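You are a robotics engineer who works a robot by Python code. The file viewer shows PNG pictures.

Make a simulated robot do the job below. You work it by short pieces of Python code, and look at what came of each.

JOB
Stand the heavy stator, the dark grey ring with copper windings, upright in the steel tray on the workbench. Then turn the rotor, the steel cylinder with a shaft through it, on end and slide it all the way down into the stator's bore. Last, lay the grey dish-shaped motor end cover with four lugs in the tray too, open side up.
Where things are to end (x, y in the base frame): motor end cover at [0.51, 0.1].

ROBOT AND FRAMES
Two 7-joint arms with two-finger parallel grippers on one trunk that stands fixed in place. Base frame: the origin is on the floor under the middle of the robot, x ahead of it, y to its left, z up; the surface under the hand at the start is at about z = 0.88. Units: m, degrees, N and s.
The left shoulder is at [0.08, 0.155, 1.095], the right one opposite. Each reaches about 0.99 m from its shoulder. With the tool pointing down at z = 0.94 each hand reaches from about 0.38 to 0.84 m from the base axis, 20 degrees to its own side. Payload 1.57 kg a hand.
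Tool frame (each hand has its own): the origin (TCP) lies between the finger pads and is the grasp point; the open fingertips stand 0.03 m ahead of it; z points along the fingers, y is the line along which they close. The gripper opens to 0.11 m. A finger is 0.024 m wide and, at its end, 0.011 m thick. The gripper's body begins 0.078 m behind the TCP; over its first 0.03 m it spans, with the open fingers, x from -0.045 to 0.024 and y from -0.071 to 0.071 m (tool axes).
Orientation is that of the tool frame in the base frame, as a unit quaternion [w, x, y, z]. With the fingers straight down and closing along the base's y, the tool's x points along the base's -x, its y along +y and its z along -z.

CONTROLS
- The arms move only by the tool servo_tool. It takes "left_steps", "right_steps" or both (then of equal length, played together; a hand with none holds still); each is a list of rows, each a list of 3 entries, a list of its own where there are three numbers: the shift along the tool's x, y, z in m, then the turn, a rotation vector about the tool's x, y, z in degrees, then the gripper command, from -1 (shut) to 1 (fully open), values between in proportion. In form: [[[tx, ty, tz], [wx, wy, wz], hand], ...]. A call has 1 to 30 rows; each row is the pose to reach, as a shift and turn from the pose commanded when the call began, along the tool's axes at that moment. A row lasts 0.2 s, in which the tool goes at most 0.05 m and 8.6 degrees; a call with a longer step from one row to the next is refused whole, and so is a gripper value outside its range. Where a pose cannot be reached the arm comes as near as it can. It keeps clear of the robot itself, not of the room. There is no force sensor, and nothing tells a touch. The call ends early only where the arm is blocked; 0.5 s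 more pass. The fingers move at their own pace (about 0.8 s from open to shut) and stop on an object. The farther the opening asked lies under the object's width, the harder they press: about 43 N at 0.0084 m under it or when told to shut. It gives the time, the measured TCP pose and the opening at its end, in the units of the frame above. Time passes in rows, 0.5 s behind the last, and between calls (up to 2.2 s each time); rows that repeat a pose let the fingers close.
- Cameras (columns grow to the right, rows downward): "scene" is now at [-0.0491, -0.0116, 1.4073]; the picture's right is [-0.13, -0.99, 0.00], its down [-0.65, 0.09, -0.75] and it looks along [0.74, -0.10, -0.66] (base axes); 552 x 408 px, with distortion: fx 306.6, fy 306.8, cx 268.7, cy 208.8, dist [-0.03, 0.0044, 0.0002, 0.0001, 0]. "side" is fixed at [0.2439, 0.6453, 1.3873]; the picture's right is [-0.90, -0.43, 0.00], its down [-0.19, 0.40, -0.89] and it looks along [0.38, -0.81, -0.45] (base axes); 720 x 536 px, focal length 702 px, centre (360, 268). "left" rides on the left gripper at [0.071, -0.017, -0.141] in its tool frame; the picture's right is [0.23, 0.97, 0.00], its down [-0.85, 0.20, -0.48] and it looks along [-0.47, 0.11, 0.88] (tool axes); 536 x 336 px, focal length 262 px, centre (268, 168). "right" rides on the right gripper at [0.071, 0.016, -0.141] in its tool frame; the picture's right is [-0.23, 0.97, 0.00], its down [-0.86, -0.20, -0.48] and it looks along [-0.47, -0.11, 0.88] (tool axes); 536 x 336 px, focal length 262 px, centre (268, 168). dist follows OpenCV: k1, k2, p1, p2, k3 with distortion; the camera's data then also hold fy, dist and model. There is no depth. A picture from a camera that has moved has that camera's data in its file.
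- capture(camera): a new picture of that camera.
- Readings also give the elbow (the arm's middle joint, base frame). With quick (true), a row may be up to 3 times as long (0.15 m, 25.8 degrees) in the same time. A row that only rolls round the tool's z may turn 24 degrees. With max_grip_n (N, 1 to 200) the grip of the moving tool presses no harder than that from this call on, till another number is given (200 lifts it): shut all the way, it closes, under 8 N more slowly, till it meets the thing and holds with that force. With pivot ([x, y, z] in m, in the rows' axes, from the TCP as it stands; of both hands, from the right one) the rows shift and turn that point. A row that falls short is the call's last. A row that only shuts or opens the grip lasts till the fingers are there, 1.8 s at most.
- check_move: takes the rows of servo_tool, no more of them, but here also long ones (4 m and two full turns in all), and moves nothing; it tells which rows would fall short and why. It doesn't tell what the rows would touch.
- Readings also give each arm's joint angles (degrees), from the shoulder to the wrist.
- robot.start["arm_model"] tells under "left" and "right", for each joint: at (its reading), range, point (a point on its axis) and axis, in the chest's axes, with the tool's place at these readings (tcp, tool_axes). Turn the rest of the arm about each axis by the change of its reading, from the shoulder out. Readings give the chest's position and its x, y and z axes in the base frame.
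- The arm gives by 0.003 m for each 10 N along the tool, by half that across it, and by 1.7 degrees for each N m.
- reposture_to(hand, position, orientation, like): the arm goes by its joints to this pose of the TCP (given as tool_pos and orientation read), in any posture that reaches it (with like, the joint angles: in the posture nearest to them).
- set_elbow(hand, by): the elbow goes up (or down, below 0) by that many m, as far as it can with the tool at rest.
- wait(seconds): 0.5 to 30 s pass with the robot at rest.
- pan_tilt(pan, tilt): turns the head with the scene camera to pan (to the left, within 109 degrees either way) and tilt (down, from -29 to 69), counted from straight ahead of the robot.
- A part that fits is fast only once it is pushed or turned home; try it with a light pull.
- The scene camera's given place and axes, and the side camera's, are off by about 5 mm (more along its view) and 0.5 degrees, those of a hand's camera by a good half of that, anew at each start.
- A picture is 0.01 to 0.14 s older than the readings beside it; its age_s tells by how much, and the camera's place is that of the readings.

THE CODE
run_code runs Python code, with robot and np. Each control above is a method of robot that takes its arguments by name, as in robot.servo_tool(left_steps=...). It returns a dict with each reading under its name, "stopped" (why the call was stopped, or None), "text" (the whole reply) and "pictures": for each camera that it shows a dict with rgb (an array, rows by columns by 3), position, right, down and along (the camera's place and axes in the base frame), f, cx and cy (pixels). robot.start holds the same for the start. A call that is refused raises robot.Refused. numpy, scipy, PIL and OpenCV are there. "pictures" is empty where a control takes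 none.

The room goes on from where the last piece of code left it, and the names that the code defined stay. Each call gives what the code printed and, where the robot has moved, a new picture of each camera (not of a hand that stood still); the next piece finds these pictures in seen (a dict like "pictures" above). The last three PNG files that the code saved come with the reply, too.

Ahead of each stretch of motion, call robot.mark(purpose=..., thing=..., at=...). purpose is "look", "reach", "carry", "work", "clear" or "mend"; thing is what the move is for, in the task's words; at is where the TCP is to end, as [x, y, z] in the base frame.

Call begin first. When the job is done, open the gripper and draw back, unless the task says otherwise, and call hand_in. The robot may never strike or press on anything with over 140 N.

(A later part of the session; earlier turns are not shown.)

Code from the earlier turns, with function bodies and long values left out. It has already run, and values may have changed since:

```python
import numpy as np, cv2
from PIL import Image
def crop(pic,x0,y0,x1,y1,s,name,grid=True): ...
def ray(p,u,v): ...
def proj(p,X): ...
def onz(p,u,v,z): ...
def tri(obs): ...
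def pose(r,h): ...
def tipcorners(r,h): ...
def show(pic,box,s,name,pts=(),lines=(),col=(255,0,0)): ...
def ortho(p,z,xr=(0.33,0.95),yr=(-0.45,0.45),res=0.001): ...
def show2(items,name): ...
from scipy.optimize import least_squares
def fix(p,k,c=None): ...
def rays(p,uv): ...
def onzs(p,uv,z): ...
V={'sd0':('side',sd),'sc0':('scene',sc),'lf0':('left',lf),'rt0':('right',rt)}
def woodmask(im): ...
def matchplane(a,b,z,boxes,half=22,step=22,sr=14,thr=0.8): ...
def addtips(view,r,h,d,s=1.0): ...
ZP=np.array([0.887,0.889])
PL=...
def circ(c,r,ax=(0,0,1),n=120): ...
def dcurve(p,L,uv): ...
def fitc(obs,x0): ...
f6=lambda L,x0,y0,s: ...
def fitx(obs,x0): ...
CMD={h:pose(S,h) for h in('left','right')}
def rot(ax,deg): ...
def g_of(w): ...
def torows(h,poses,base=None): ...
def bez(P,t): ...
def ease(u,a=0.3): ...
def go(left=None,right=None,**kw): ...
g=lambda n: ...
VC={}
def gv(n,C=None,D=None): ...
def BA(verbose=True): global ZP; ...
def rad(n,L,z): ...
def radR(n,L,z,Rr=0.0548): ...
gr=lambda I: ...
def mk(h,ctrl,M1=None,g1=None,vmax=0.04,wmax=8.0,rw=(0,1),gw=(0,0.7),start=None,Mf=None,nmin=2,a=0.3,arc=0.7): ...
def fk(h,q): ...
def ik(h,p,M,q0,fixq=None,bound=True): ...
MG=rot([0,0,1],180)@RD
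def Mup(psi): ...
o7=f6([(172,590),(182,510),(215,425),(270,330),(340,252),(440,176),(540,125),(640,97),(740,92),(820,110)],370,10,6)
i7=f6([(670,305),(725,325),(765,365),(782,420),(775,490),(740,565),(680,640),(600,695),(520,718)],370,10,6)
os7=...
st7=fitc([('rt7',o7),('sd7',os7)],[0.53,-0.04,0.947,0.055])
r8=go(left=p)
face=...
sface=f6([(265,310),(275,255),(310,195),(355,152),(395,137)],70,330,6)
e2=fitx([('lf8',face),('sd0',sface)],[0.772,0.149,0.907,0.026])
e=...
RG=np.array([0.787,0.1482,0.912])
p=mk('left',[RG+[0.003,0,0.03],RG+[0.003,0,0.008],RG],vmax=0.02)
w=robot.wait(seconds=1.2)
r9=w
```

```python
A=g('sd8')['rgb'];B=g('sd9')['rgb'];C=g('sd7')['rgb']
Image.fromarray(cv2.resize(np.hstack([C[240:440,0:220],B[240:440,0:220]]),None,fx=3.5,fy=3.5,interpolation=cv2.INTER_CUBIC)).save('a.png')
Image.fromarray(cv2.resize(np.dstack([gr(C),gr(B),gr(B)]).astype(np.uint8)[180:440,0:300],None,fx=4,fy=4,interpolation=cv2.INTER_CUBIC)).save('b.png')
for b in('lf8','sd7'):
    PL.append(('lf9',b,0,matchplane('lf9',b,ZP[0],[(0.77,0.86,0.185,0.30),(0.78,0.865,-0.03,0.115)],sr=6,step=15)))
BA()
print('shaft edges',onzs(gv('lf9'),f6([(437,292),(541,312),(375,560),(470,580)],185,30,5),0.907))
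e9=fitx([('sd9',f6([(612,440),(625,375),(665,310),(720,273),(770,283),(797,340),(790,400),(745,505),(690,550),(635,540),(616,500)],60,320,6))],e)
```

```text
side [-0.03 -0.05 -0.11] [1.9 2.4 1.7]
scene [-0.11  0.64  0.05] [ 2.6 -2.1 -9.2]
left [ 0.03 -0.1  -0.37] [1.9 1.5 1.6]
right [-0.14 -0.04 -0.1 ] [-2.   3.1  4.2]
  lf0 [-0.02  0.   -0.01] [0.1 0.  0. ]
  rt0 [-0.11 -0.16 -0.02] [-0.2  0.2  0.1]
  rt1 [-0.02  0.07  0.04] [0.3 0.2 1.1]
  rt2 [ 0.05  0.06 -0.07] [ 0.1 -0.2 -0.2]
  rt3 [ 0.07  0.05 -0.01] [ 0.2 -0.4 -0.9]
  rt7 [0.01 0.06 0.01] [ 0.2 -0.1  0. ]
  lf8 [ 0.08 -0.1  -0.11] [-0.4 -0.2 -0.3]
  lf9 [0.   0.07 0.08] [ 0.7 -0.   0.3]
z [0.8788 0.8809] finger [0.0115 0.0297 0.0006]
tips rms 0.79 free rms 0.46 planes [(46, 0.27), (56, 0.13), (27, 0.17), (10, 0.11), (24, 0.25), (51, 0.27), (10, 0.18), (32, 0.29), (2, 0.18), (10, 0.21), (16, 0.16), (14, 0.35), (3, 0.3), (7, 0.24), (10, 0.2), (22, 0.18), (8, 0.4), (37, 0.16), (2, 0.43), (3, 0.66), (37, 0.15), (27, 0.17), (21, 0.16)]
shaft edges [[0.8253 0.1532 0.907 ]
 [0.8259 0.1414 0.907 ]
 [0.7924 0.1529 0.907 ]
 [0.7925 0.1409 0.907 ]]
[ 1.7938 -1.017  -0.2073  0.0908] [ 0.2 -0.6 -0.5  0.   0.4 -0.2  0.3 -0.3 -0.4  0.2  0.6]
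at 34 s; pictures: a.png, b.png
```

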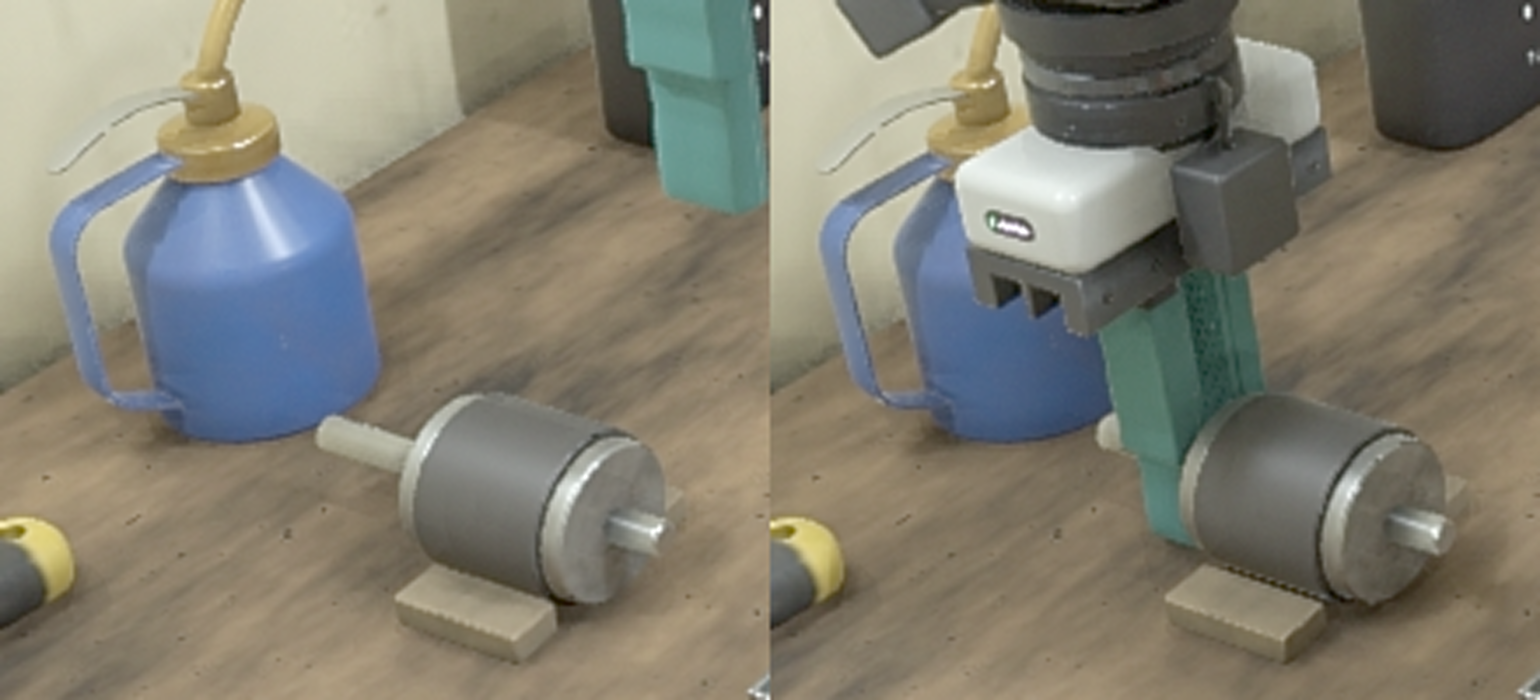

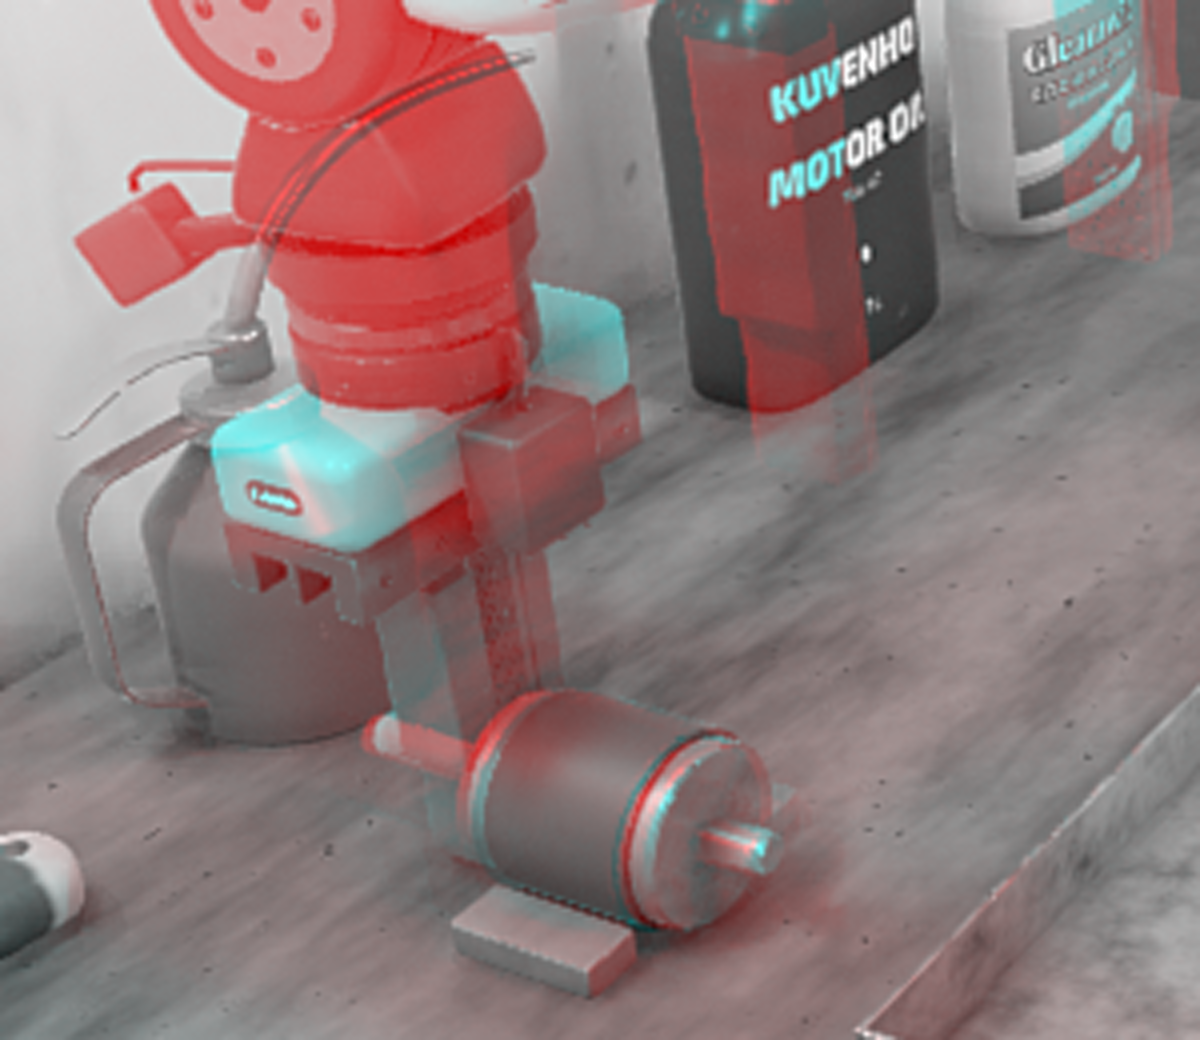

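```python
robot.mark(purpose='carry',thing='rotor',at=[0.529,-0.040,1.075])
r10=go(left=mk('left',[RG+[0,0,0.02]],vmax=0.005))
V['lf10']=('left',robot.capture(camera='left')['pictures']['left'])
V['sd10']=('side',robot.capture(camera='side')['pictures']['side'])
Image.fromarray(cv2.resize(np.hstack([g('lf9')['rgb'][70:220,190:340],g('lf10')['rgb'][70:220,190:340]]),None,fx=5,fy=5,interpolation=cv2.INTER_CUBIC)).save('a.png')
def rotor_lines(p,ax):
    # p: point on the axis at the top end-ring face, ax: unit vector toward the long shaft
    return [circ(p+ax*s,r,ax) for s,r in[(0,0.026),(-0.0075,0.029),(-0.0575,0.029),(-0.065,0.026),(-0.082,0.006),(0.0545,0.006)]]
p9,M9=pose(r9,'left');inh=M9.T@(np.array([0.7712,0.147,0.9072])-p9);print(inh)
p_,M_=pose(r10,'left')
show(g('sd10'),(60,310,220,440),6,'b.png',[],rotor_lines(p_+M_@inh,M_[:,0]))
```

```text
left 6 rows; at [0.7888 0.1483 0.9298] err mm [ 1.8  0.1 -2.2] deg [ 0.11 -0.8  -0.11] open 0.0118 J [-14.2, 63.7, -33.3, 49.5, 21.6, 71.0, 171.1]
[-0.0146  0.0001  0.0096]
at 36 s; pictures: scene, left, side, a.png, b.png
```

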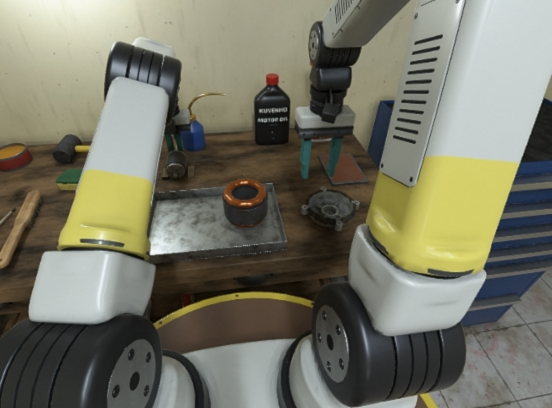

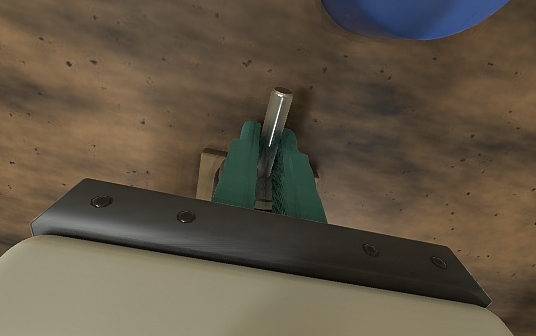

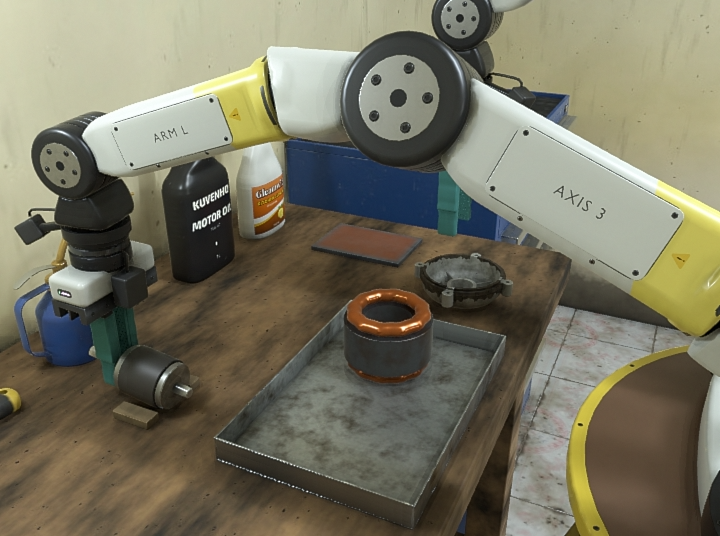

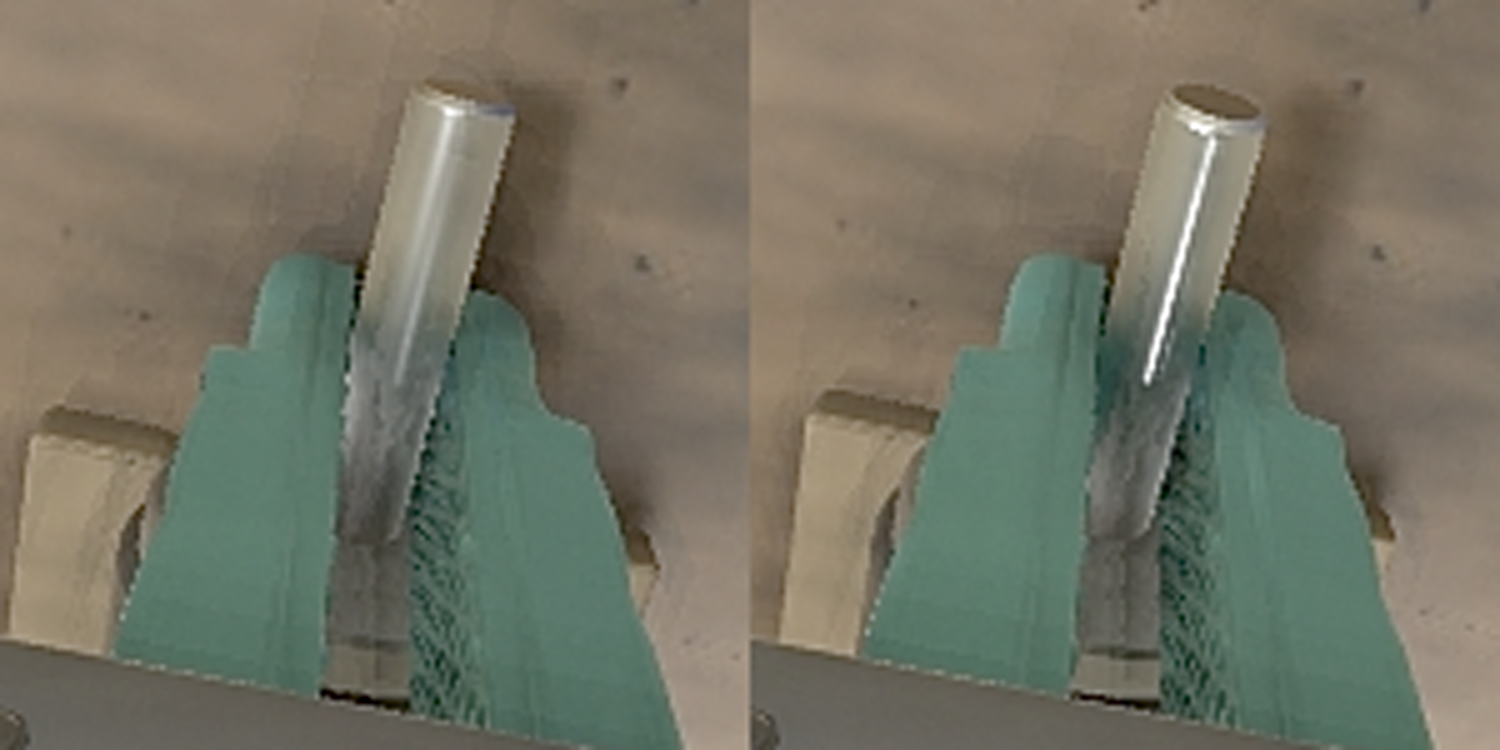

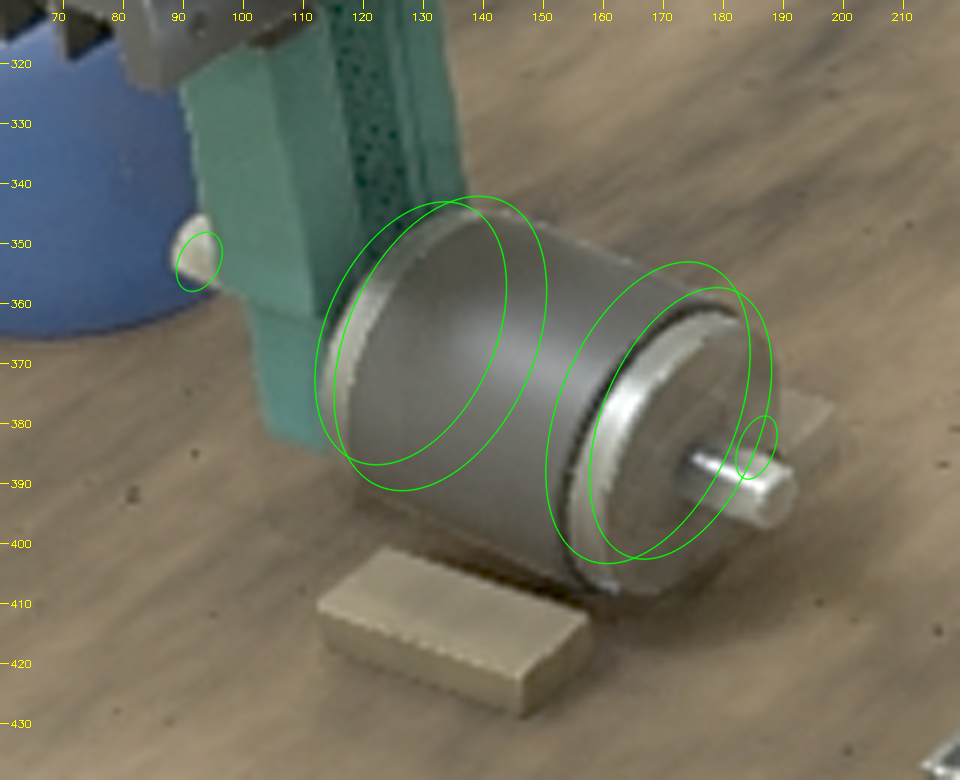

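```python
crop(g('sd10'),80,330,210,420,8,'a.png')
crop(g('lf10'),230,75,320,215,7,'b.png')
crop(g('lf9'),230,75,320,215,7,'c.png')
```

```text
at 36 s; pictures: a.png, b.png, c.png
```

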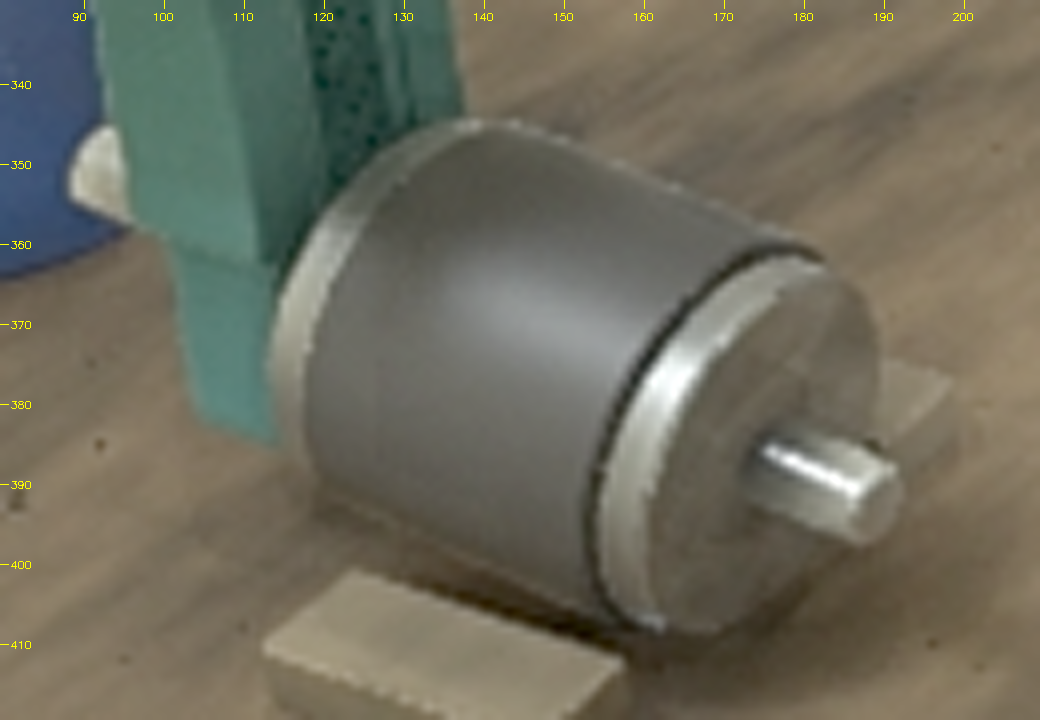

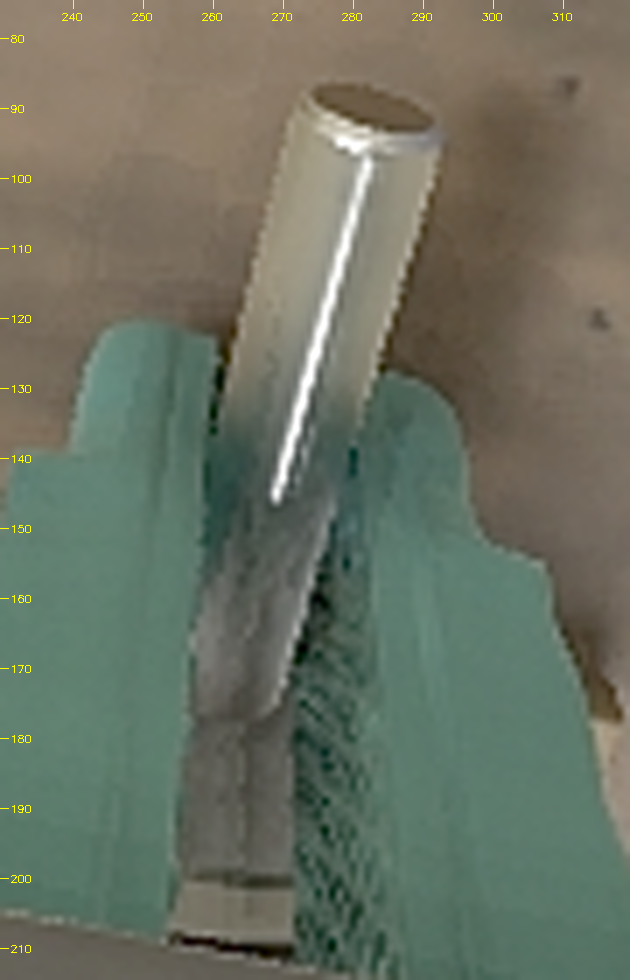

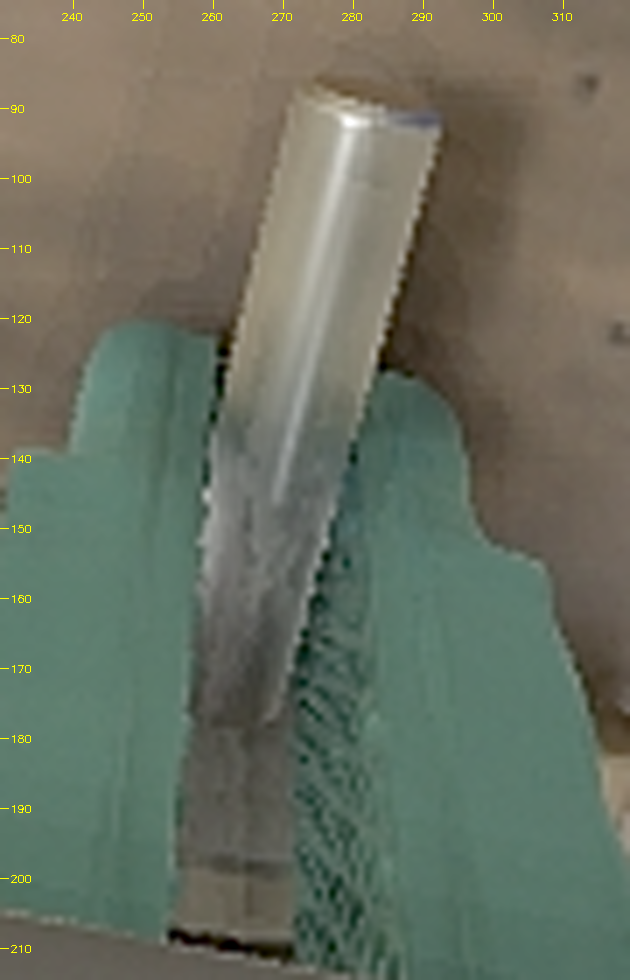

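```python
o,d=ray(gv('sd8'),*f6([(597,775)],40,200,4)[0]);print('stub end',o+d*(0.148-o[1])/d[1])
RC={'tf':(0,0.026),'ct':(-0.0075,0.029),'cb':(-0.0575,0.029),'bf':(-0.0652,0.026),'se':(-0.0845,0.0055),'le':(0.054,0.0055),'sb':(0,0.006),'tr':(-0.0075,0.026),'br':(-0.0575,0.026)}
def rpose(x,P,M):
    ax=M@rot([0,1,0],x[3])@rot([0,0,1],x[4])@[1,0,0];return P+M@x[:3],ax
def rfit(obs,P,M,x0,sig=(0.01,0.0004,0.01,20,0.4),prior=None):
    prior=np.array([x0[0],0,x0[2],x0[3],0]) if prior is None else prior
    def f(x):
        p,ax=rpose(x,P,M);e=[]
        for n,k,uv in obs:
            s,r=RC[k.rstrip('*')]
            e.append((proj(gv(n),p+ax*s)[0]-uv[0])/0.5 if k.endswith('*') else dcurve(gv(n),circ(p+ax*s,r,ax),uv)/0.5)
        return np.concatenate(e+[(x-prior)/sig])
    s=least_squares(f,x0,x_scale=[.001,.001,.001,1,1],loss='soft_l1');print('fit',s.x,'sd',np.sqrt(np.diag(np.linalg.inv(s.jac.T@s.jac))));print((s.fun*0.5).round(1));return s.x
def rlines(x,P,M,keys=('tf','ct','cb','bf','se','le')):
    p,ax=rpose(x,P,M);return [circ(p+ax*RC[k][0],RC[k][1],ax) for k in keys]
P_,M_=pose(r10,'left')
F=lambda L:f6(L,80,330,8);G_=lambda L:f6(L,230,75,7)
ob=[('sd10','tf',F([(268,365),(285,290),(330,210),(385,152),(440,123)])),('sd10','ct',F([(303,400),(320,310),(360,230),(420,160)])),
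('sd10','cb',F([(583,520),(597,440),(640,360),(700,285),(760,245),(592,595)])),('sd10','bf',F([(643,540),(665,440),(715,345),(775,285),(825,268),(868,305),(881,365),(715,630)])),
('sd10','se*',F([(877,510)])),('lf10','le*',G_([(373,108)])),('lf10','sb',G_([(235,720)])),('lf10','tf',G_([(240,878)]))]
x10=rfit(ob,P_,M_,np.array([-0.0146,0,0.0096,7,0]))
p,ax=rpose(x10,P_,M_);print('axis',ax,'lowest',min(L[:,2].min() for L in rlines(x10,P_,M_)))
L=circ(p,0.026,ax);Lt=(L-P_)@M_;m=(abs(Lt[:,1])>0.006)&(Lt[:,2]<0.03);print('face max tool x',Lt[m,0].max())
show(g('sd10'),(80,330,210,420),8,'a.png',[np.array(list(tipcorners(r10,'left').values()))],rlines(x10,P_,M_))
```

```text
stub end [0.6898 0.148  0.9068]
fit [-0.016   0.0004  0.0109  6.0284  0.0974] sd [0.0003 0.0002 0.0004 0.5419 0.2348]
[-0.4 -0.3  0.   0.  -0.2  0.7  0.5  0.5  0.3  0.  -0.4  0.2  0.2  0.1 -0.1  0.2 -0.1 -0.6 -1.1 -1.3  0.1 -0.2 -0.5 -0.2 -1.  -0.3  4.2 -0.1  1.6
 -0.1  0.5  0.1 -0.   0.1]
axis [ 0.9929 -0.0039  0.1189] lowest 0.8830198789563268
face max tool x -0.013974648607789788
at 36 s; pictures: a.png
```

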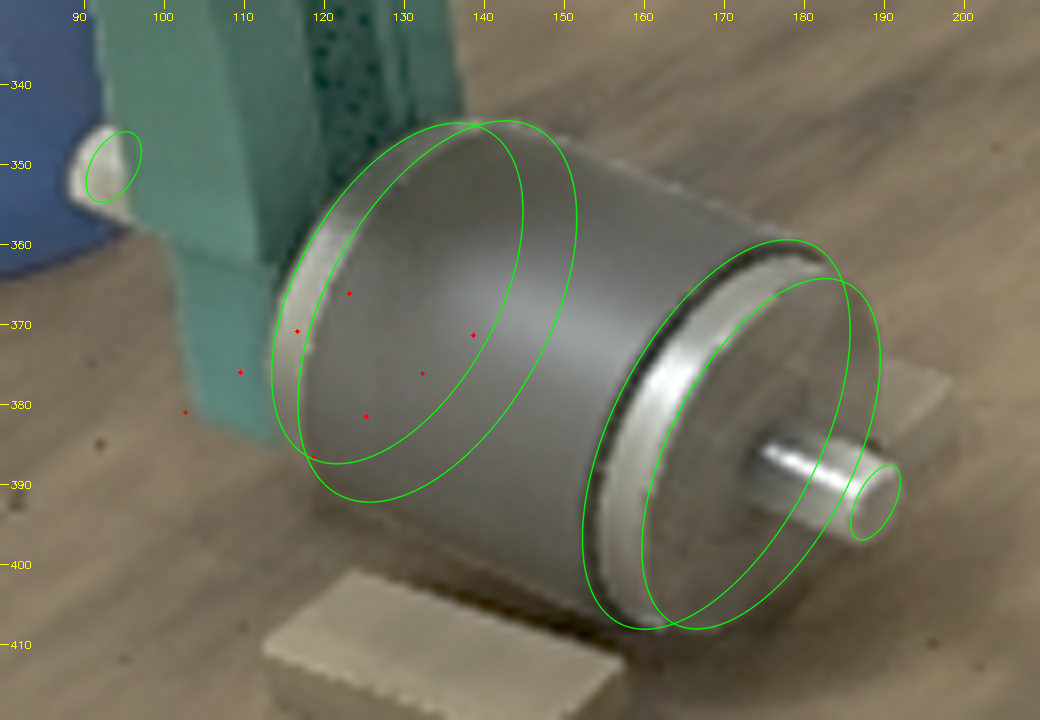

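```python
PSI=-95
ST=np.array([0.529,-0.0398])
def tool_for(x,face,psi=PSI):
    M=Mup(psi)@(rot([0,1,0],x[3])@rot([0,0,1],x[4])).T
    return np.array(face)-M@x[:3],M
x10[4]=0
HP,HM=tool_for(x10,[*ST,0.963+0.0845+0.012])
p=mk('left',[RG+[0,0,0.10],[0.72,0.12,1.09],[0.60,0.02,1.10],HP],HM,vmax=0.026,wmax=7.0,rw=(0.1,0.92),a=0.28)
print(len(p),HP)
for q_ in p:
    L=np.vstack(rlines(x10,q_[0],q_[1]));near=np.linalg.norm(L[:,:2]-ST,axis=1)<0.065
    print(q_[0],'low',L[:,2].min().round(3),'over stator',L[near,2].min().round(3) if near.any() else '-','cam',q_[0]+q_[1]@[0.095,-0.017,-0.15])
print(robot.check_move(left_steps=torows('left',p))['text'])
```

```text
27 [ 0.5302 -0.0307  1.0765]
[0.787  0.1482 0.9332] low 0.887 over stator - cam [0.882  0.1652 1.0832]
[0.7869 0.1482 0.937 ] low 0.891 over stator - cam [0.8819 0.1652 1.087 ]
[0.7865 0.148  0.9432] low 0.897 over stator - cam [0.8814 0.165  1.0932]
[0.7855 0.1475 0.9518] low 0.905 over stator - cam [0.8789 0.1651 1.1027]
[0.7833 0.1465 0.9628] low 0.914 over stator - cam [0.8735 0.1654 1.1155]
[0.7793 0.1445 0.9758] low 0.925 over stator - cam [0.8645 0.1658 1.1311]
[0.7731 0.1411 0.9906] low 0.936 over stator - cam [0.8514 0.1663 1.1488]
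[0.764  0.1361 1.0062] low 0.947 over stator - cam [0.8346 0.1664 1.1672]
[0.7529 0.1295 1.0208] low 0.957 over stator - cam [0.816  0.1657 1.1836]
[0.7404 0.1218 1.0338] low 0.966 over stator - cam [0.7964 0.1645 1.1976]
[0.7267 0.1129 1.0452] low 0.973 over stator - cam [0.776  0.1628 1.2092]
[0.712  0.1032 1.0551] low 0.979 over stator - cam [0.7553 0.1607 1.2183]
[0.6967 0.0927 1.0635] low 0.984 over stator - cam [0.7345 0.1581 1.2251]
[0.6808 0.0816 1.0705] low 0.988 over stator - cam [0.714  0.1551 1.2296]
[0.6646 0.07   1.0761] low 0.989 over stator - cam [0.6938 0.1518 1.2319]
[0.6482 0.058  1.0804] low 0.989 over stator - cam [0.6743 0.1481 1.2322]
[0.6316 0.0457 1.0836] low 0.989 over stator - cam [0.6555 0.1439 1.2305]
[0.6149 0.0332 1.0855] low 0.988 over stator - cam [0.6376 0.1394 1.227 ]
[0.5983 0.0206 1.0863] low 0.986 over stator 1.001 cam [0.6207 0.1345 1.2218]
[0.582  0.0083 1.086 ] low 0.984 over stator 0.984 cam [0.6051 0.1293 1.2149]
[ 0.5679 -0.0024  1.0848] low 0.983 over stator 0.983 cam [0.5925 0.125  1.2071]
[ 0.5562 -0.0114  1.083 ] low 0.981 over stator 0.981 cam [0.5824 0.1208 1.2   ]
[ 0.5467 -0.0185  1.0811] low 0.979 over stator 0.979 cam [0.5745 0.1166 1.1942]
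[ 0.5394 -0.0239  1.0793] low 0.978 over stator 0.978 cam [0.5682 0.1128 1.1901]
[ 0.5342 -0.0277  1.0778] low 0.976 over stator 0.976 cam [0.5633 0.1095 1.188 ]
[ 0.5312 -0.0299  1.0769] low 0.975 over stator 0.975 cam [0.5603 0.1072 1.1871]
[ 0.5302 -0.0307  1.0765] low 0.975 over stator 0.975 cam [0.5592 0.1065 1.1867]
every row is in reach
at 36 s; pictures: scene, side
```

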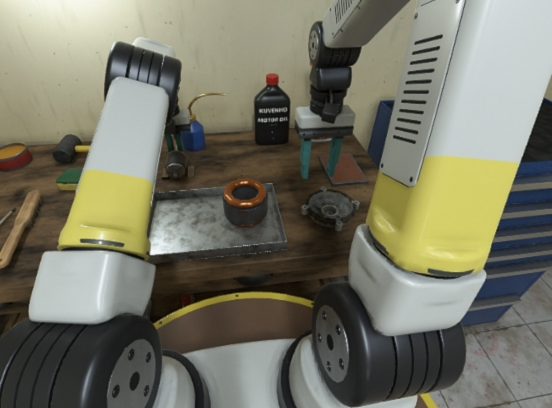

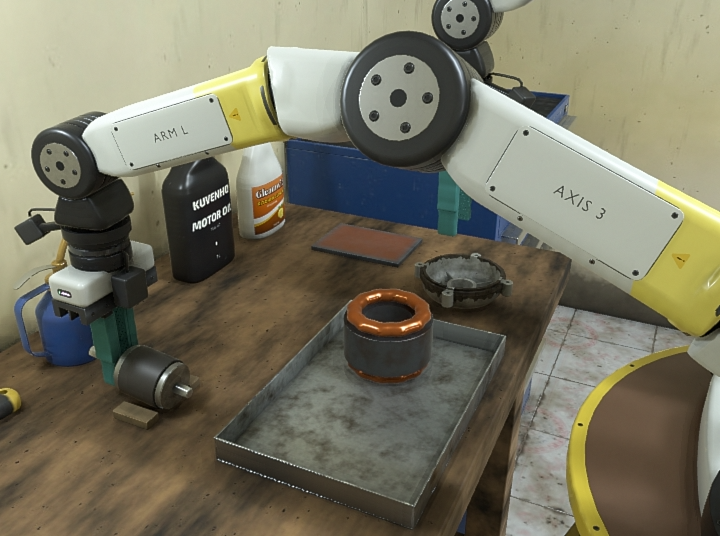

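```python
r11=go(left=p)
w=robot.wait(seconds=0.5);r11=w;print(w['left_tool_pos'],w['left_orientation'],w['left_opening'])
def grab(tag):
    for n,k in(('lf','left'),('sd','side'),('sc','scene'),('rt','right')): V[n+tag]=(k,robot.capture(camera=k)['pictures'][k])
grab('11');VC['rt11']=VC['rt7']
P_,M_=pose(r11,'left');Ls=rlines(x10,P_,M_)+[circ(st7[:3],st7[3])]
show(g('sd11'),(320,190,460,390),5,'a.png',[],Ls)
show2([(g('sc11'),(205,110,285,235),8,[],Ls),(g('rt11'),(400,0,536,165),6,[],Ls)],'b.png')
show(g('lf11'),(170,50,350,230),5,'c.png',[],Ls)
```

```text
left 27 rows; at [ 0.5295 -0.0297  1.0778] err mm [-0.7  1.   1.3] deg [0.35 0.18 0.13] open 0.0117 J [18.8, 36.0, 15.7, 114.0, 67.3, 74.9, 34.2]
[0.5298, -0.0295, 1.0781] [-0.491, -0.502, 0.547, -0.454] 0.0117
at 42 s; pictures: scene, left, side, a.png, b.png, c.png
```

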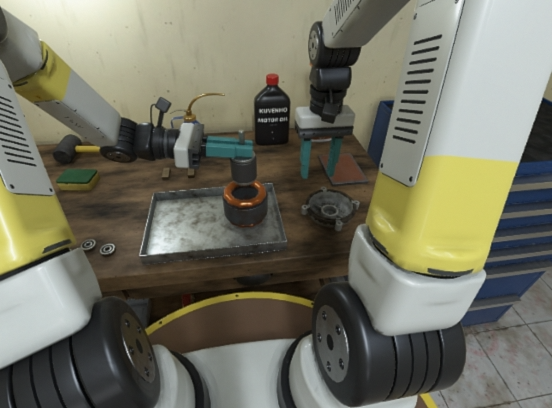

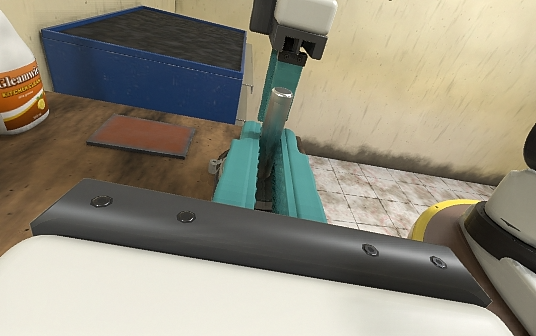

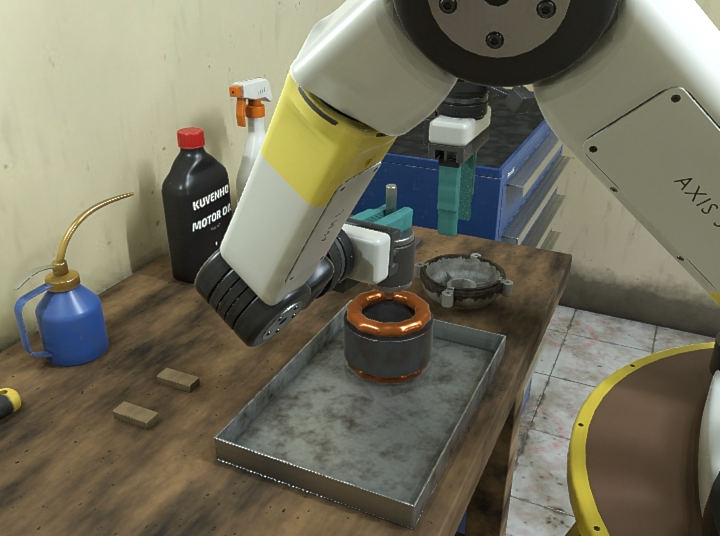

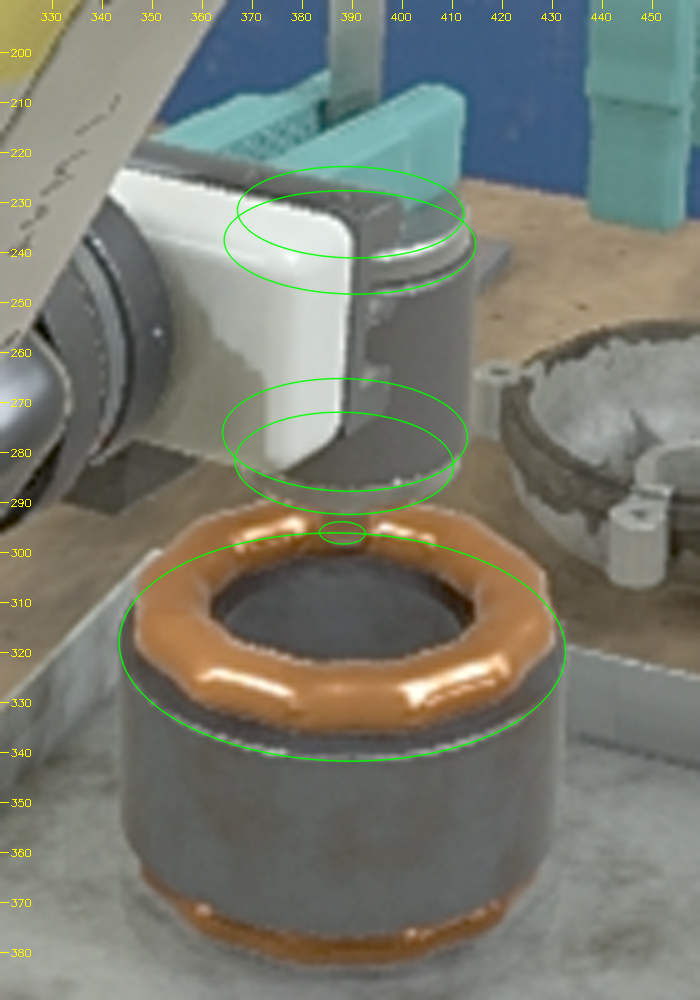

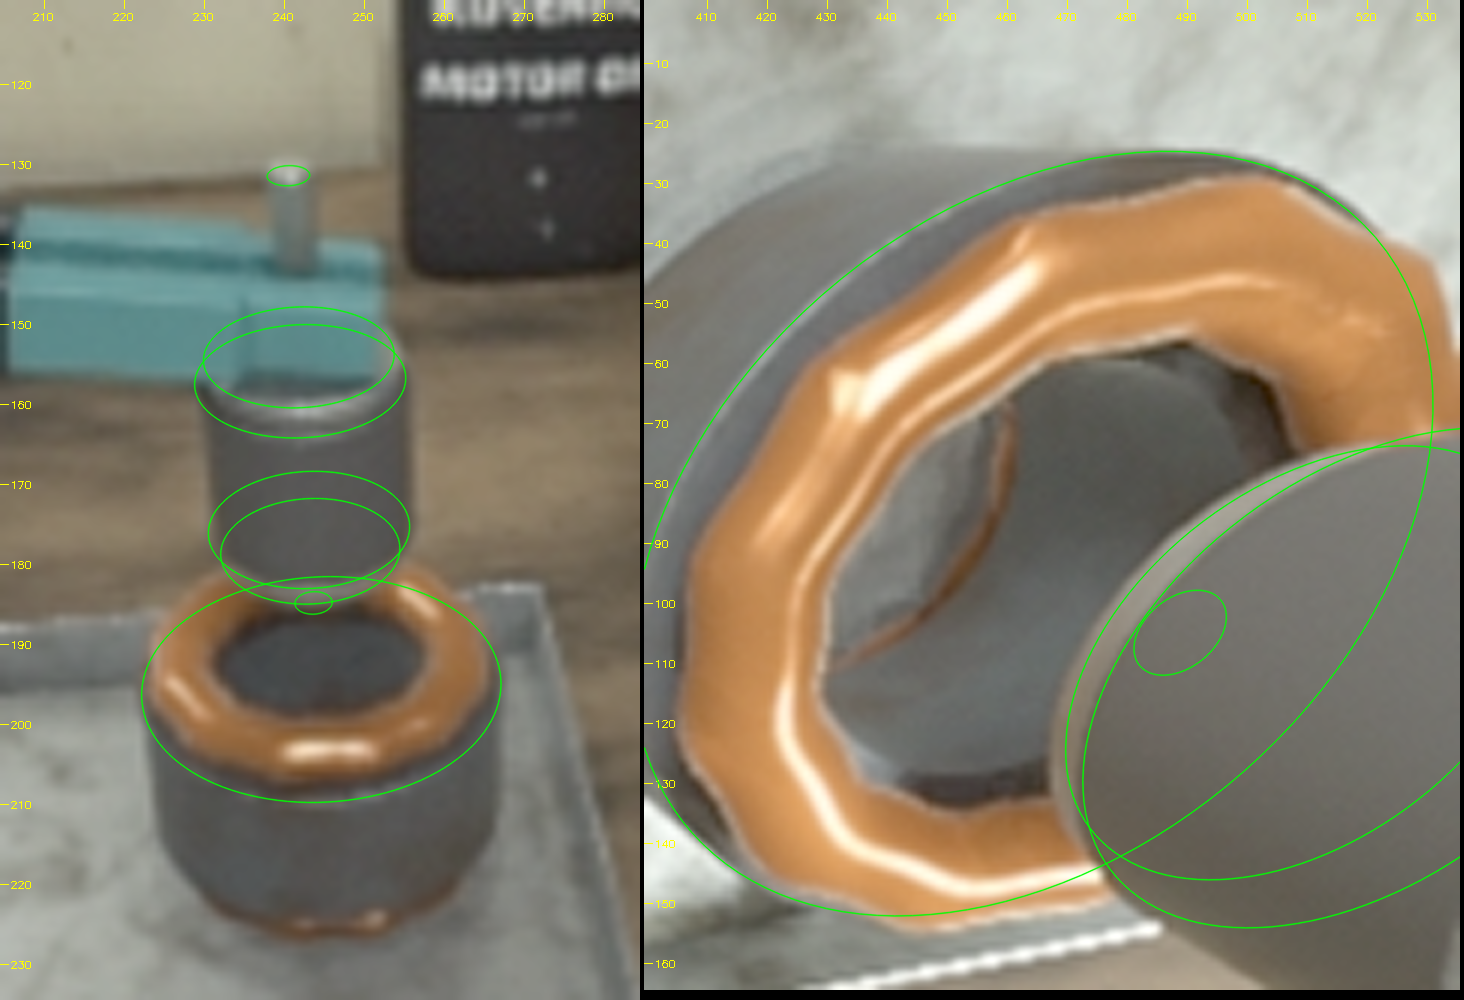

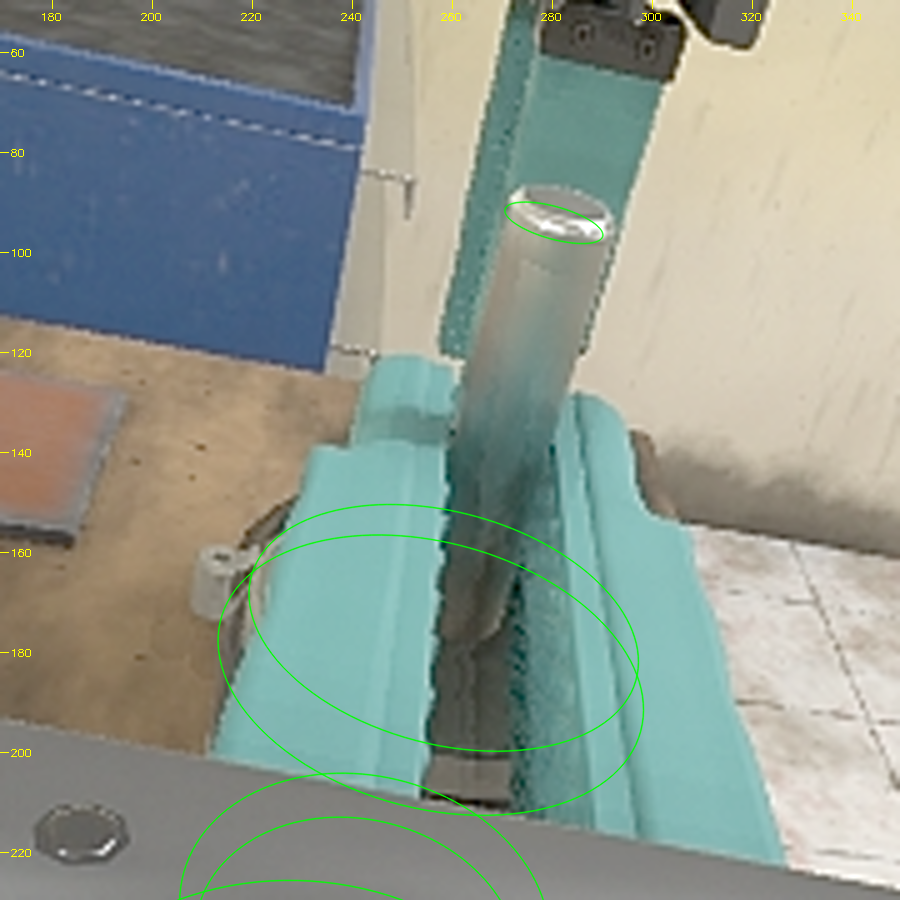

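```python
crop(g('sd11'),355,175,430,305,8,'a.png')
crop(g('sc11'),215,122,275,232,10,'b.png')
crop(g('rt11'),456,60,536,200,8,'c.png')
```

```text
at 42 s; pictures: a.png, b.png, c.png
```

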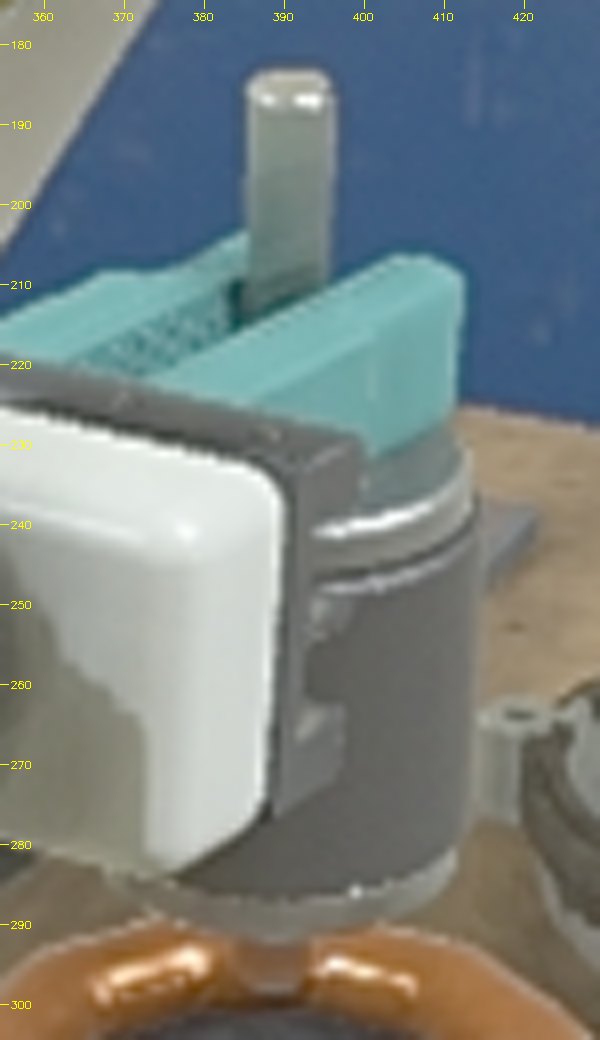

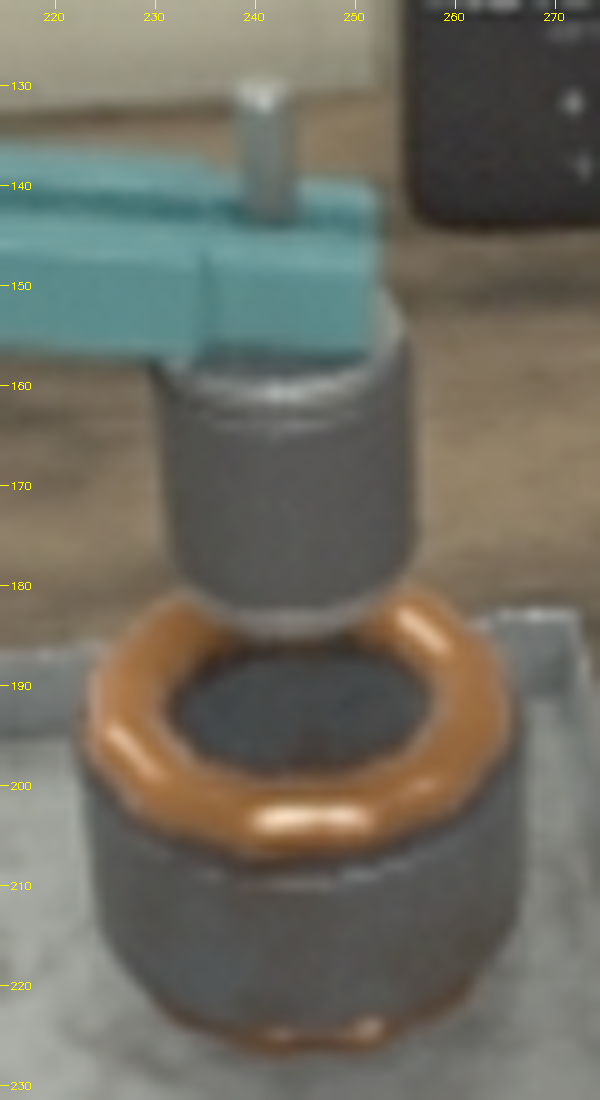

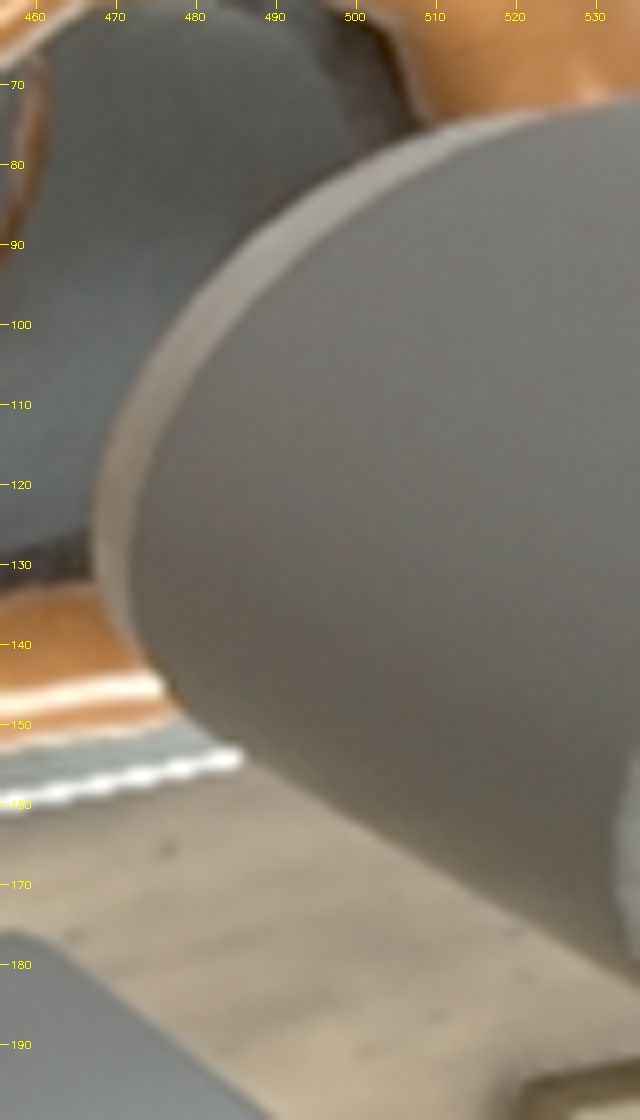

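```python
def sil(p,c,ax,r,uv):
    d=rays(p,uv);n=np.cross(d,ax);n/=np.linalg.norm(n,axis=1)[:,None]
    return (np.abs(n@(c-p['position']))-r)*p['f']/((c-p['position'])@p['along'])
def bfit(obs,x0,pr=None):
    # x: top-face centre, axis slopes, core r, ring r, ring height, shaft length
    def f(x):
        c=x[:3];ax=np.array([x[3],x[4],1]);ax/=np.linalg.norm(ax);rc,rr,hr,ls=x[5:9]
        C={'tf':(0,rr),'ct':(-hr,rc),'cb':(-hr-0.05,rc),'bf':(-2*hr-0.05,rr),'se':(-0.0845,0.0055),'le':(ls,0.0055)};e=[]
        for n,k,uv,s in obs:
            p=gv(n)
            if k=='core': e.append(sil(p,c-0.032*ax,ax,rc,uv)/s)
            elif k=='shaft': e.append(sil(p,c+0.03*ax,ax,0.006,uv)/s)
            elif k.endswith('*'): e.append((proj(p,c+ax*C[k[:2]][0])[0]-uv[0])/s)
            else: e.append(dcurve(p,circ(c+ax*C[k][0],C[k][1],ax),uv)/s)
        return np.concatenate(e+[(x[5:9]-[0.029,0.026,0.0076,0.0555])/[0.0004,0.0004,0.0004,0.001]])
    s=least_squares(f,x0,x_scale=[.001,.001,.001,.01,.01,.001,.001,.001,.001],loss='soft_l1')
    x=s.x;sdv=np.sqrt(np.diag(np.linalg.inv(s.jac.T@s.jac)))
    print('face',x[:3],'tilt deg',np.degrees(x[3:5]).round(2),'dims',x[5:],'sd',sdv[:3],np.degrees(sdv[3:5]).round(2));print(s.fun.round(1));return x
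A_=lambda L:f6(L,355,175,8);B_=lambda L:f6(L,215,122,10);C_=lambda L:f6(L,456,60,8)
ob=[('sd11','le*',A_([(290,86)]),0.5),('sd11','shaft',A_([(247,150),(335,150),(245,250),(331,240)]),0.5),('sd11','tf',A_([(325,535),(385,523),(440,497),(472,465)]),0.5),
('sd11','ct',A_([(325,592),(385,580),(440,558)]),0.5),('sd11','core',A_([(479,600),(474,690),(470,780)]),0.5),('sd11','cb',A_([(215,897),(290,900),(357,892),(420,872)]),0.5),
('sd11','bf',A_([(190,925),(270,940),(350,928),(420,903),(455,870)]),0.5),('sd11','se*',A_([(270,972)]),0.7),
('sc11','le*',B_([(261,91)]),0.5),('sc11','core',B_([(155,410),(165,500),(414,380),(420,500)]),0.4),('sc11','tf',B_([(278,391),(340,378),(215,382)]),0.5),('sc11','bf',B_([(290,637),(230,626),(350,622)]),0.5),
('rt11','bf',C_([(97,580),(93,510),(115,410),(170,322),(240,244),(330,174),(420,132),(490,114)]),0.6),('rt11','cb',C_([(131,590),(130,520),(155,435),(205,352),(285,264),(370,194),(460,142),(540,114),(170,700)]),0.6),
('rt11','core',C_([(300,790),(420,858),(560,940),(630,980)]),0.7),('rt11','ct',C_([(615,860),(625,790),(625,935)]),0.7)]
pf,ax=rpose(x10,P_,M_);print('predicted',pf,np.degrees(ax[:2]))
xb=bfit(ob,np.r_[pf,ax[:2],0.029,0.026,0.0076,0.0555])
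def sfit(obs):
    def f(x):
        c=x[:3];e=[]
        for n,k,uv,s in obs:
            p=gv(n)
            e.append((sil(p,c,np.array([0,0,1.]),x[3],uv) if k=='sil' else dcurve(p,circ(c,x[3] if k=='o' else x[4]),uv))/s)
        return np.concatenate(e)
    s=least_squares(f,np.r_[st7,0.0305],x_scale=0.001,loss='soft_l1');print('stator',s.x);print(s.fun.round(1));return s.x
so=[('rt7','o',o7,0.5),('rt7','i',i7[:6],0.8),('sd7','o',os7,0.5),('sd7','sil',f6([(72,400),(74,560),(783,370),(770,590)],335,280,8),0.5),('sc11','sil',B_([(83,790),(95,890),(526,780),(523,880)]),0.4),('sc11','o',B_([(215,872),(300,882),(385,868)]),0.5)]
xs_=sfit(so)
for h in(0,0.0576,0.0845): print(h,'axis minus bore centre mm',((xb[:2]-xb[3:5]*h-xs_[:2])*1000).round(2))
```

```text
predicted [ 0.5287 -0.0386  1.0611] [-0.2083  0.0657]
face [ 0.5292 -0.0402  1.0608] tilt deg [-0.11 -0.49] dims [0.029  0.0271 0.0073 0.0557] sd [0.0002 0.0002 0.0003] [0.21 0.29]
[ 0.5  0.1  0.1  0.5 -0.   0.2  1.4  0.6 -0.7  0.5  2.3  1.4  0.5  0.3  0.1  0.1  0.4 -0.1 -0.4 -0.3 -0.8  0.3 -1.1 -0.8  0.8 -0.5 -0.2  1.7 -0.
 -0.4 -1.1  0.1  1.2 -0.  -0.7 -0.2  0.4 -0.  -0.4 -0.2 -0.6  0.3 -0.1  0.2  0.9  0.6  0.2 -1.9 -1.1 -0.7 -0.9 -1.2 -0.5 -0.  -0.2  0.4  1.1  0.4
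  0.  -0.3  0.6  0.7  0.8  0.1  2.8 -0.8  0.2]
stator [ 0.5289 -0.0399  0.9463  0.0545  0.03  ]
[-0.4  0.3 -0.2  0.6  0.4 -0.2 -0.2 -0.3 -0.1  0.  -1.3 -0.7  0.2  0.5  0.7  0.6 -0.1  0.5  0.1 -0.2  0.  -0.7  0.2  0.4  0.6  0.6  0.6 -0.1 -0.2
  0.2  0.  -0.5 -0.5  0.1 -0.6 -0.2  0.2 -0.1]
0 axis minus bore centre mm [ 0.23 -0.34]
0.0576 axis minus bore centre mm [0.33 0.15]
0.0845 axis minus bore centre mm [0.38 0.38]
at 42 s; pictures: none, as the robot has not moved
```

```python
Rc=rot([1,0,0],-0.35);piv=xb[:3]-[0,0,0.04]
p0,M0=CMD['left']
IP=piv+Rc@(p0-piv)+[-0.0003,0,0];IM=Rc@M0
robot.mark(purpose='carry',thing='rotor',at=(IP-[0,0,0.0955]).tolist())
r12=go(left=mk('left',[IP-[0,0,0.02],IP-[0,0,0.047]],IM,vmax=0.010))
grab('12');VC['rt12']=VC['rt7']
P11,M11=P_,M_
axb=np.array([xb[3],xb[4],1]);axb/=np.linalg.norm(axb)
inh=M11.T@(xb[:3]-P11);inax=M11.T@axb
def blines(c,ax,x=xb):
    rc,rr,hr,ls=x[5:9];return [circ(c+ax*s,r,ax) for s,r in[(0,rr),(-hr,rc),(-hr-0.05,rc),(-2*hr-0.05,rr),(ls,0.0055)]]
P_,M_=pose(r12,'left');c_=P_+M_@inh;a_=M_@inax;print('by readings',c_,np.degrees(a_[:2]))
crop(g('sd12'),345,215,440,345,8,'a.png')
crop(g('sc12'),215,135,275,232,10,'b.png')
crop(g('rt12'),416,40,536,175,8,'c.png')
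```

```text
left 7 rows; at [ 0.5288 -0.0291  1.0287] err mm [-1.1  1.2 -0.8] deg [ 0.39 -0.2   0.06] open 0.0117 J [19.3, 42.1, 14.9, 113.8, 66.8, 73.3, 28.3]
by readings [ 0.5281 -0.0398  1.0114] [-0.1013 -0.5968]
at 44 s; pictures: scene, left, side, a.png, b.png, c.png
```

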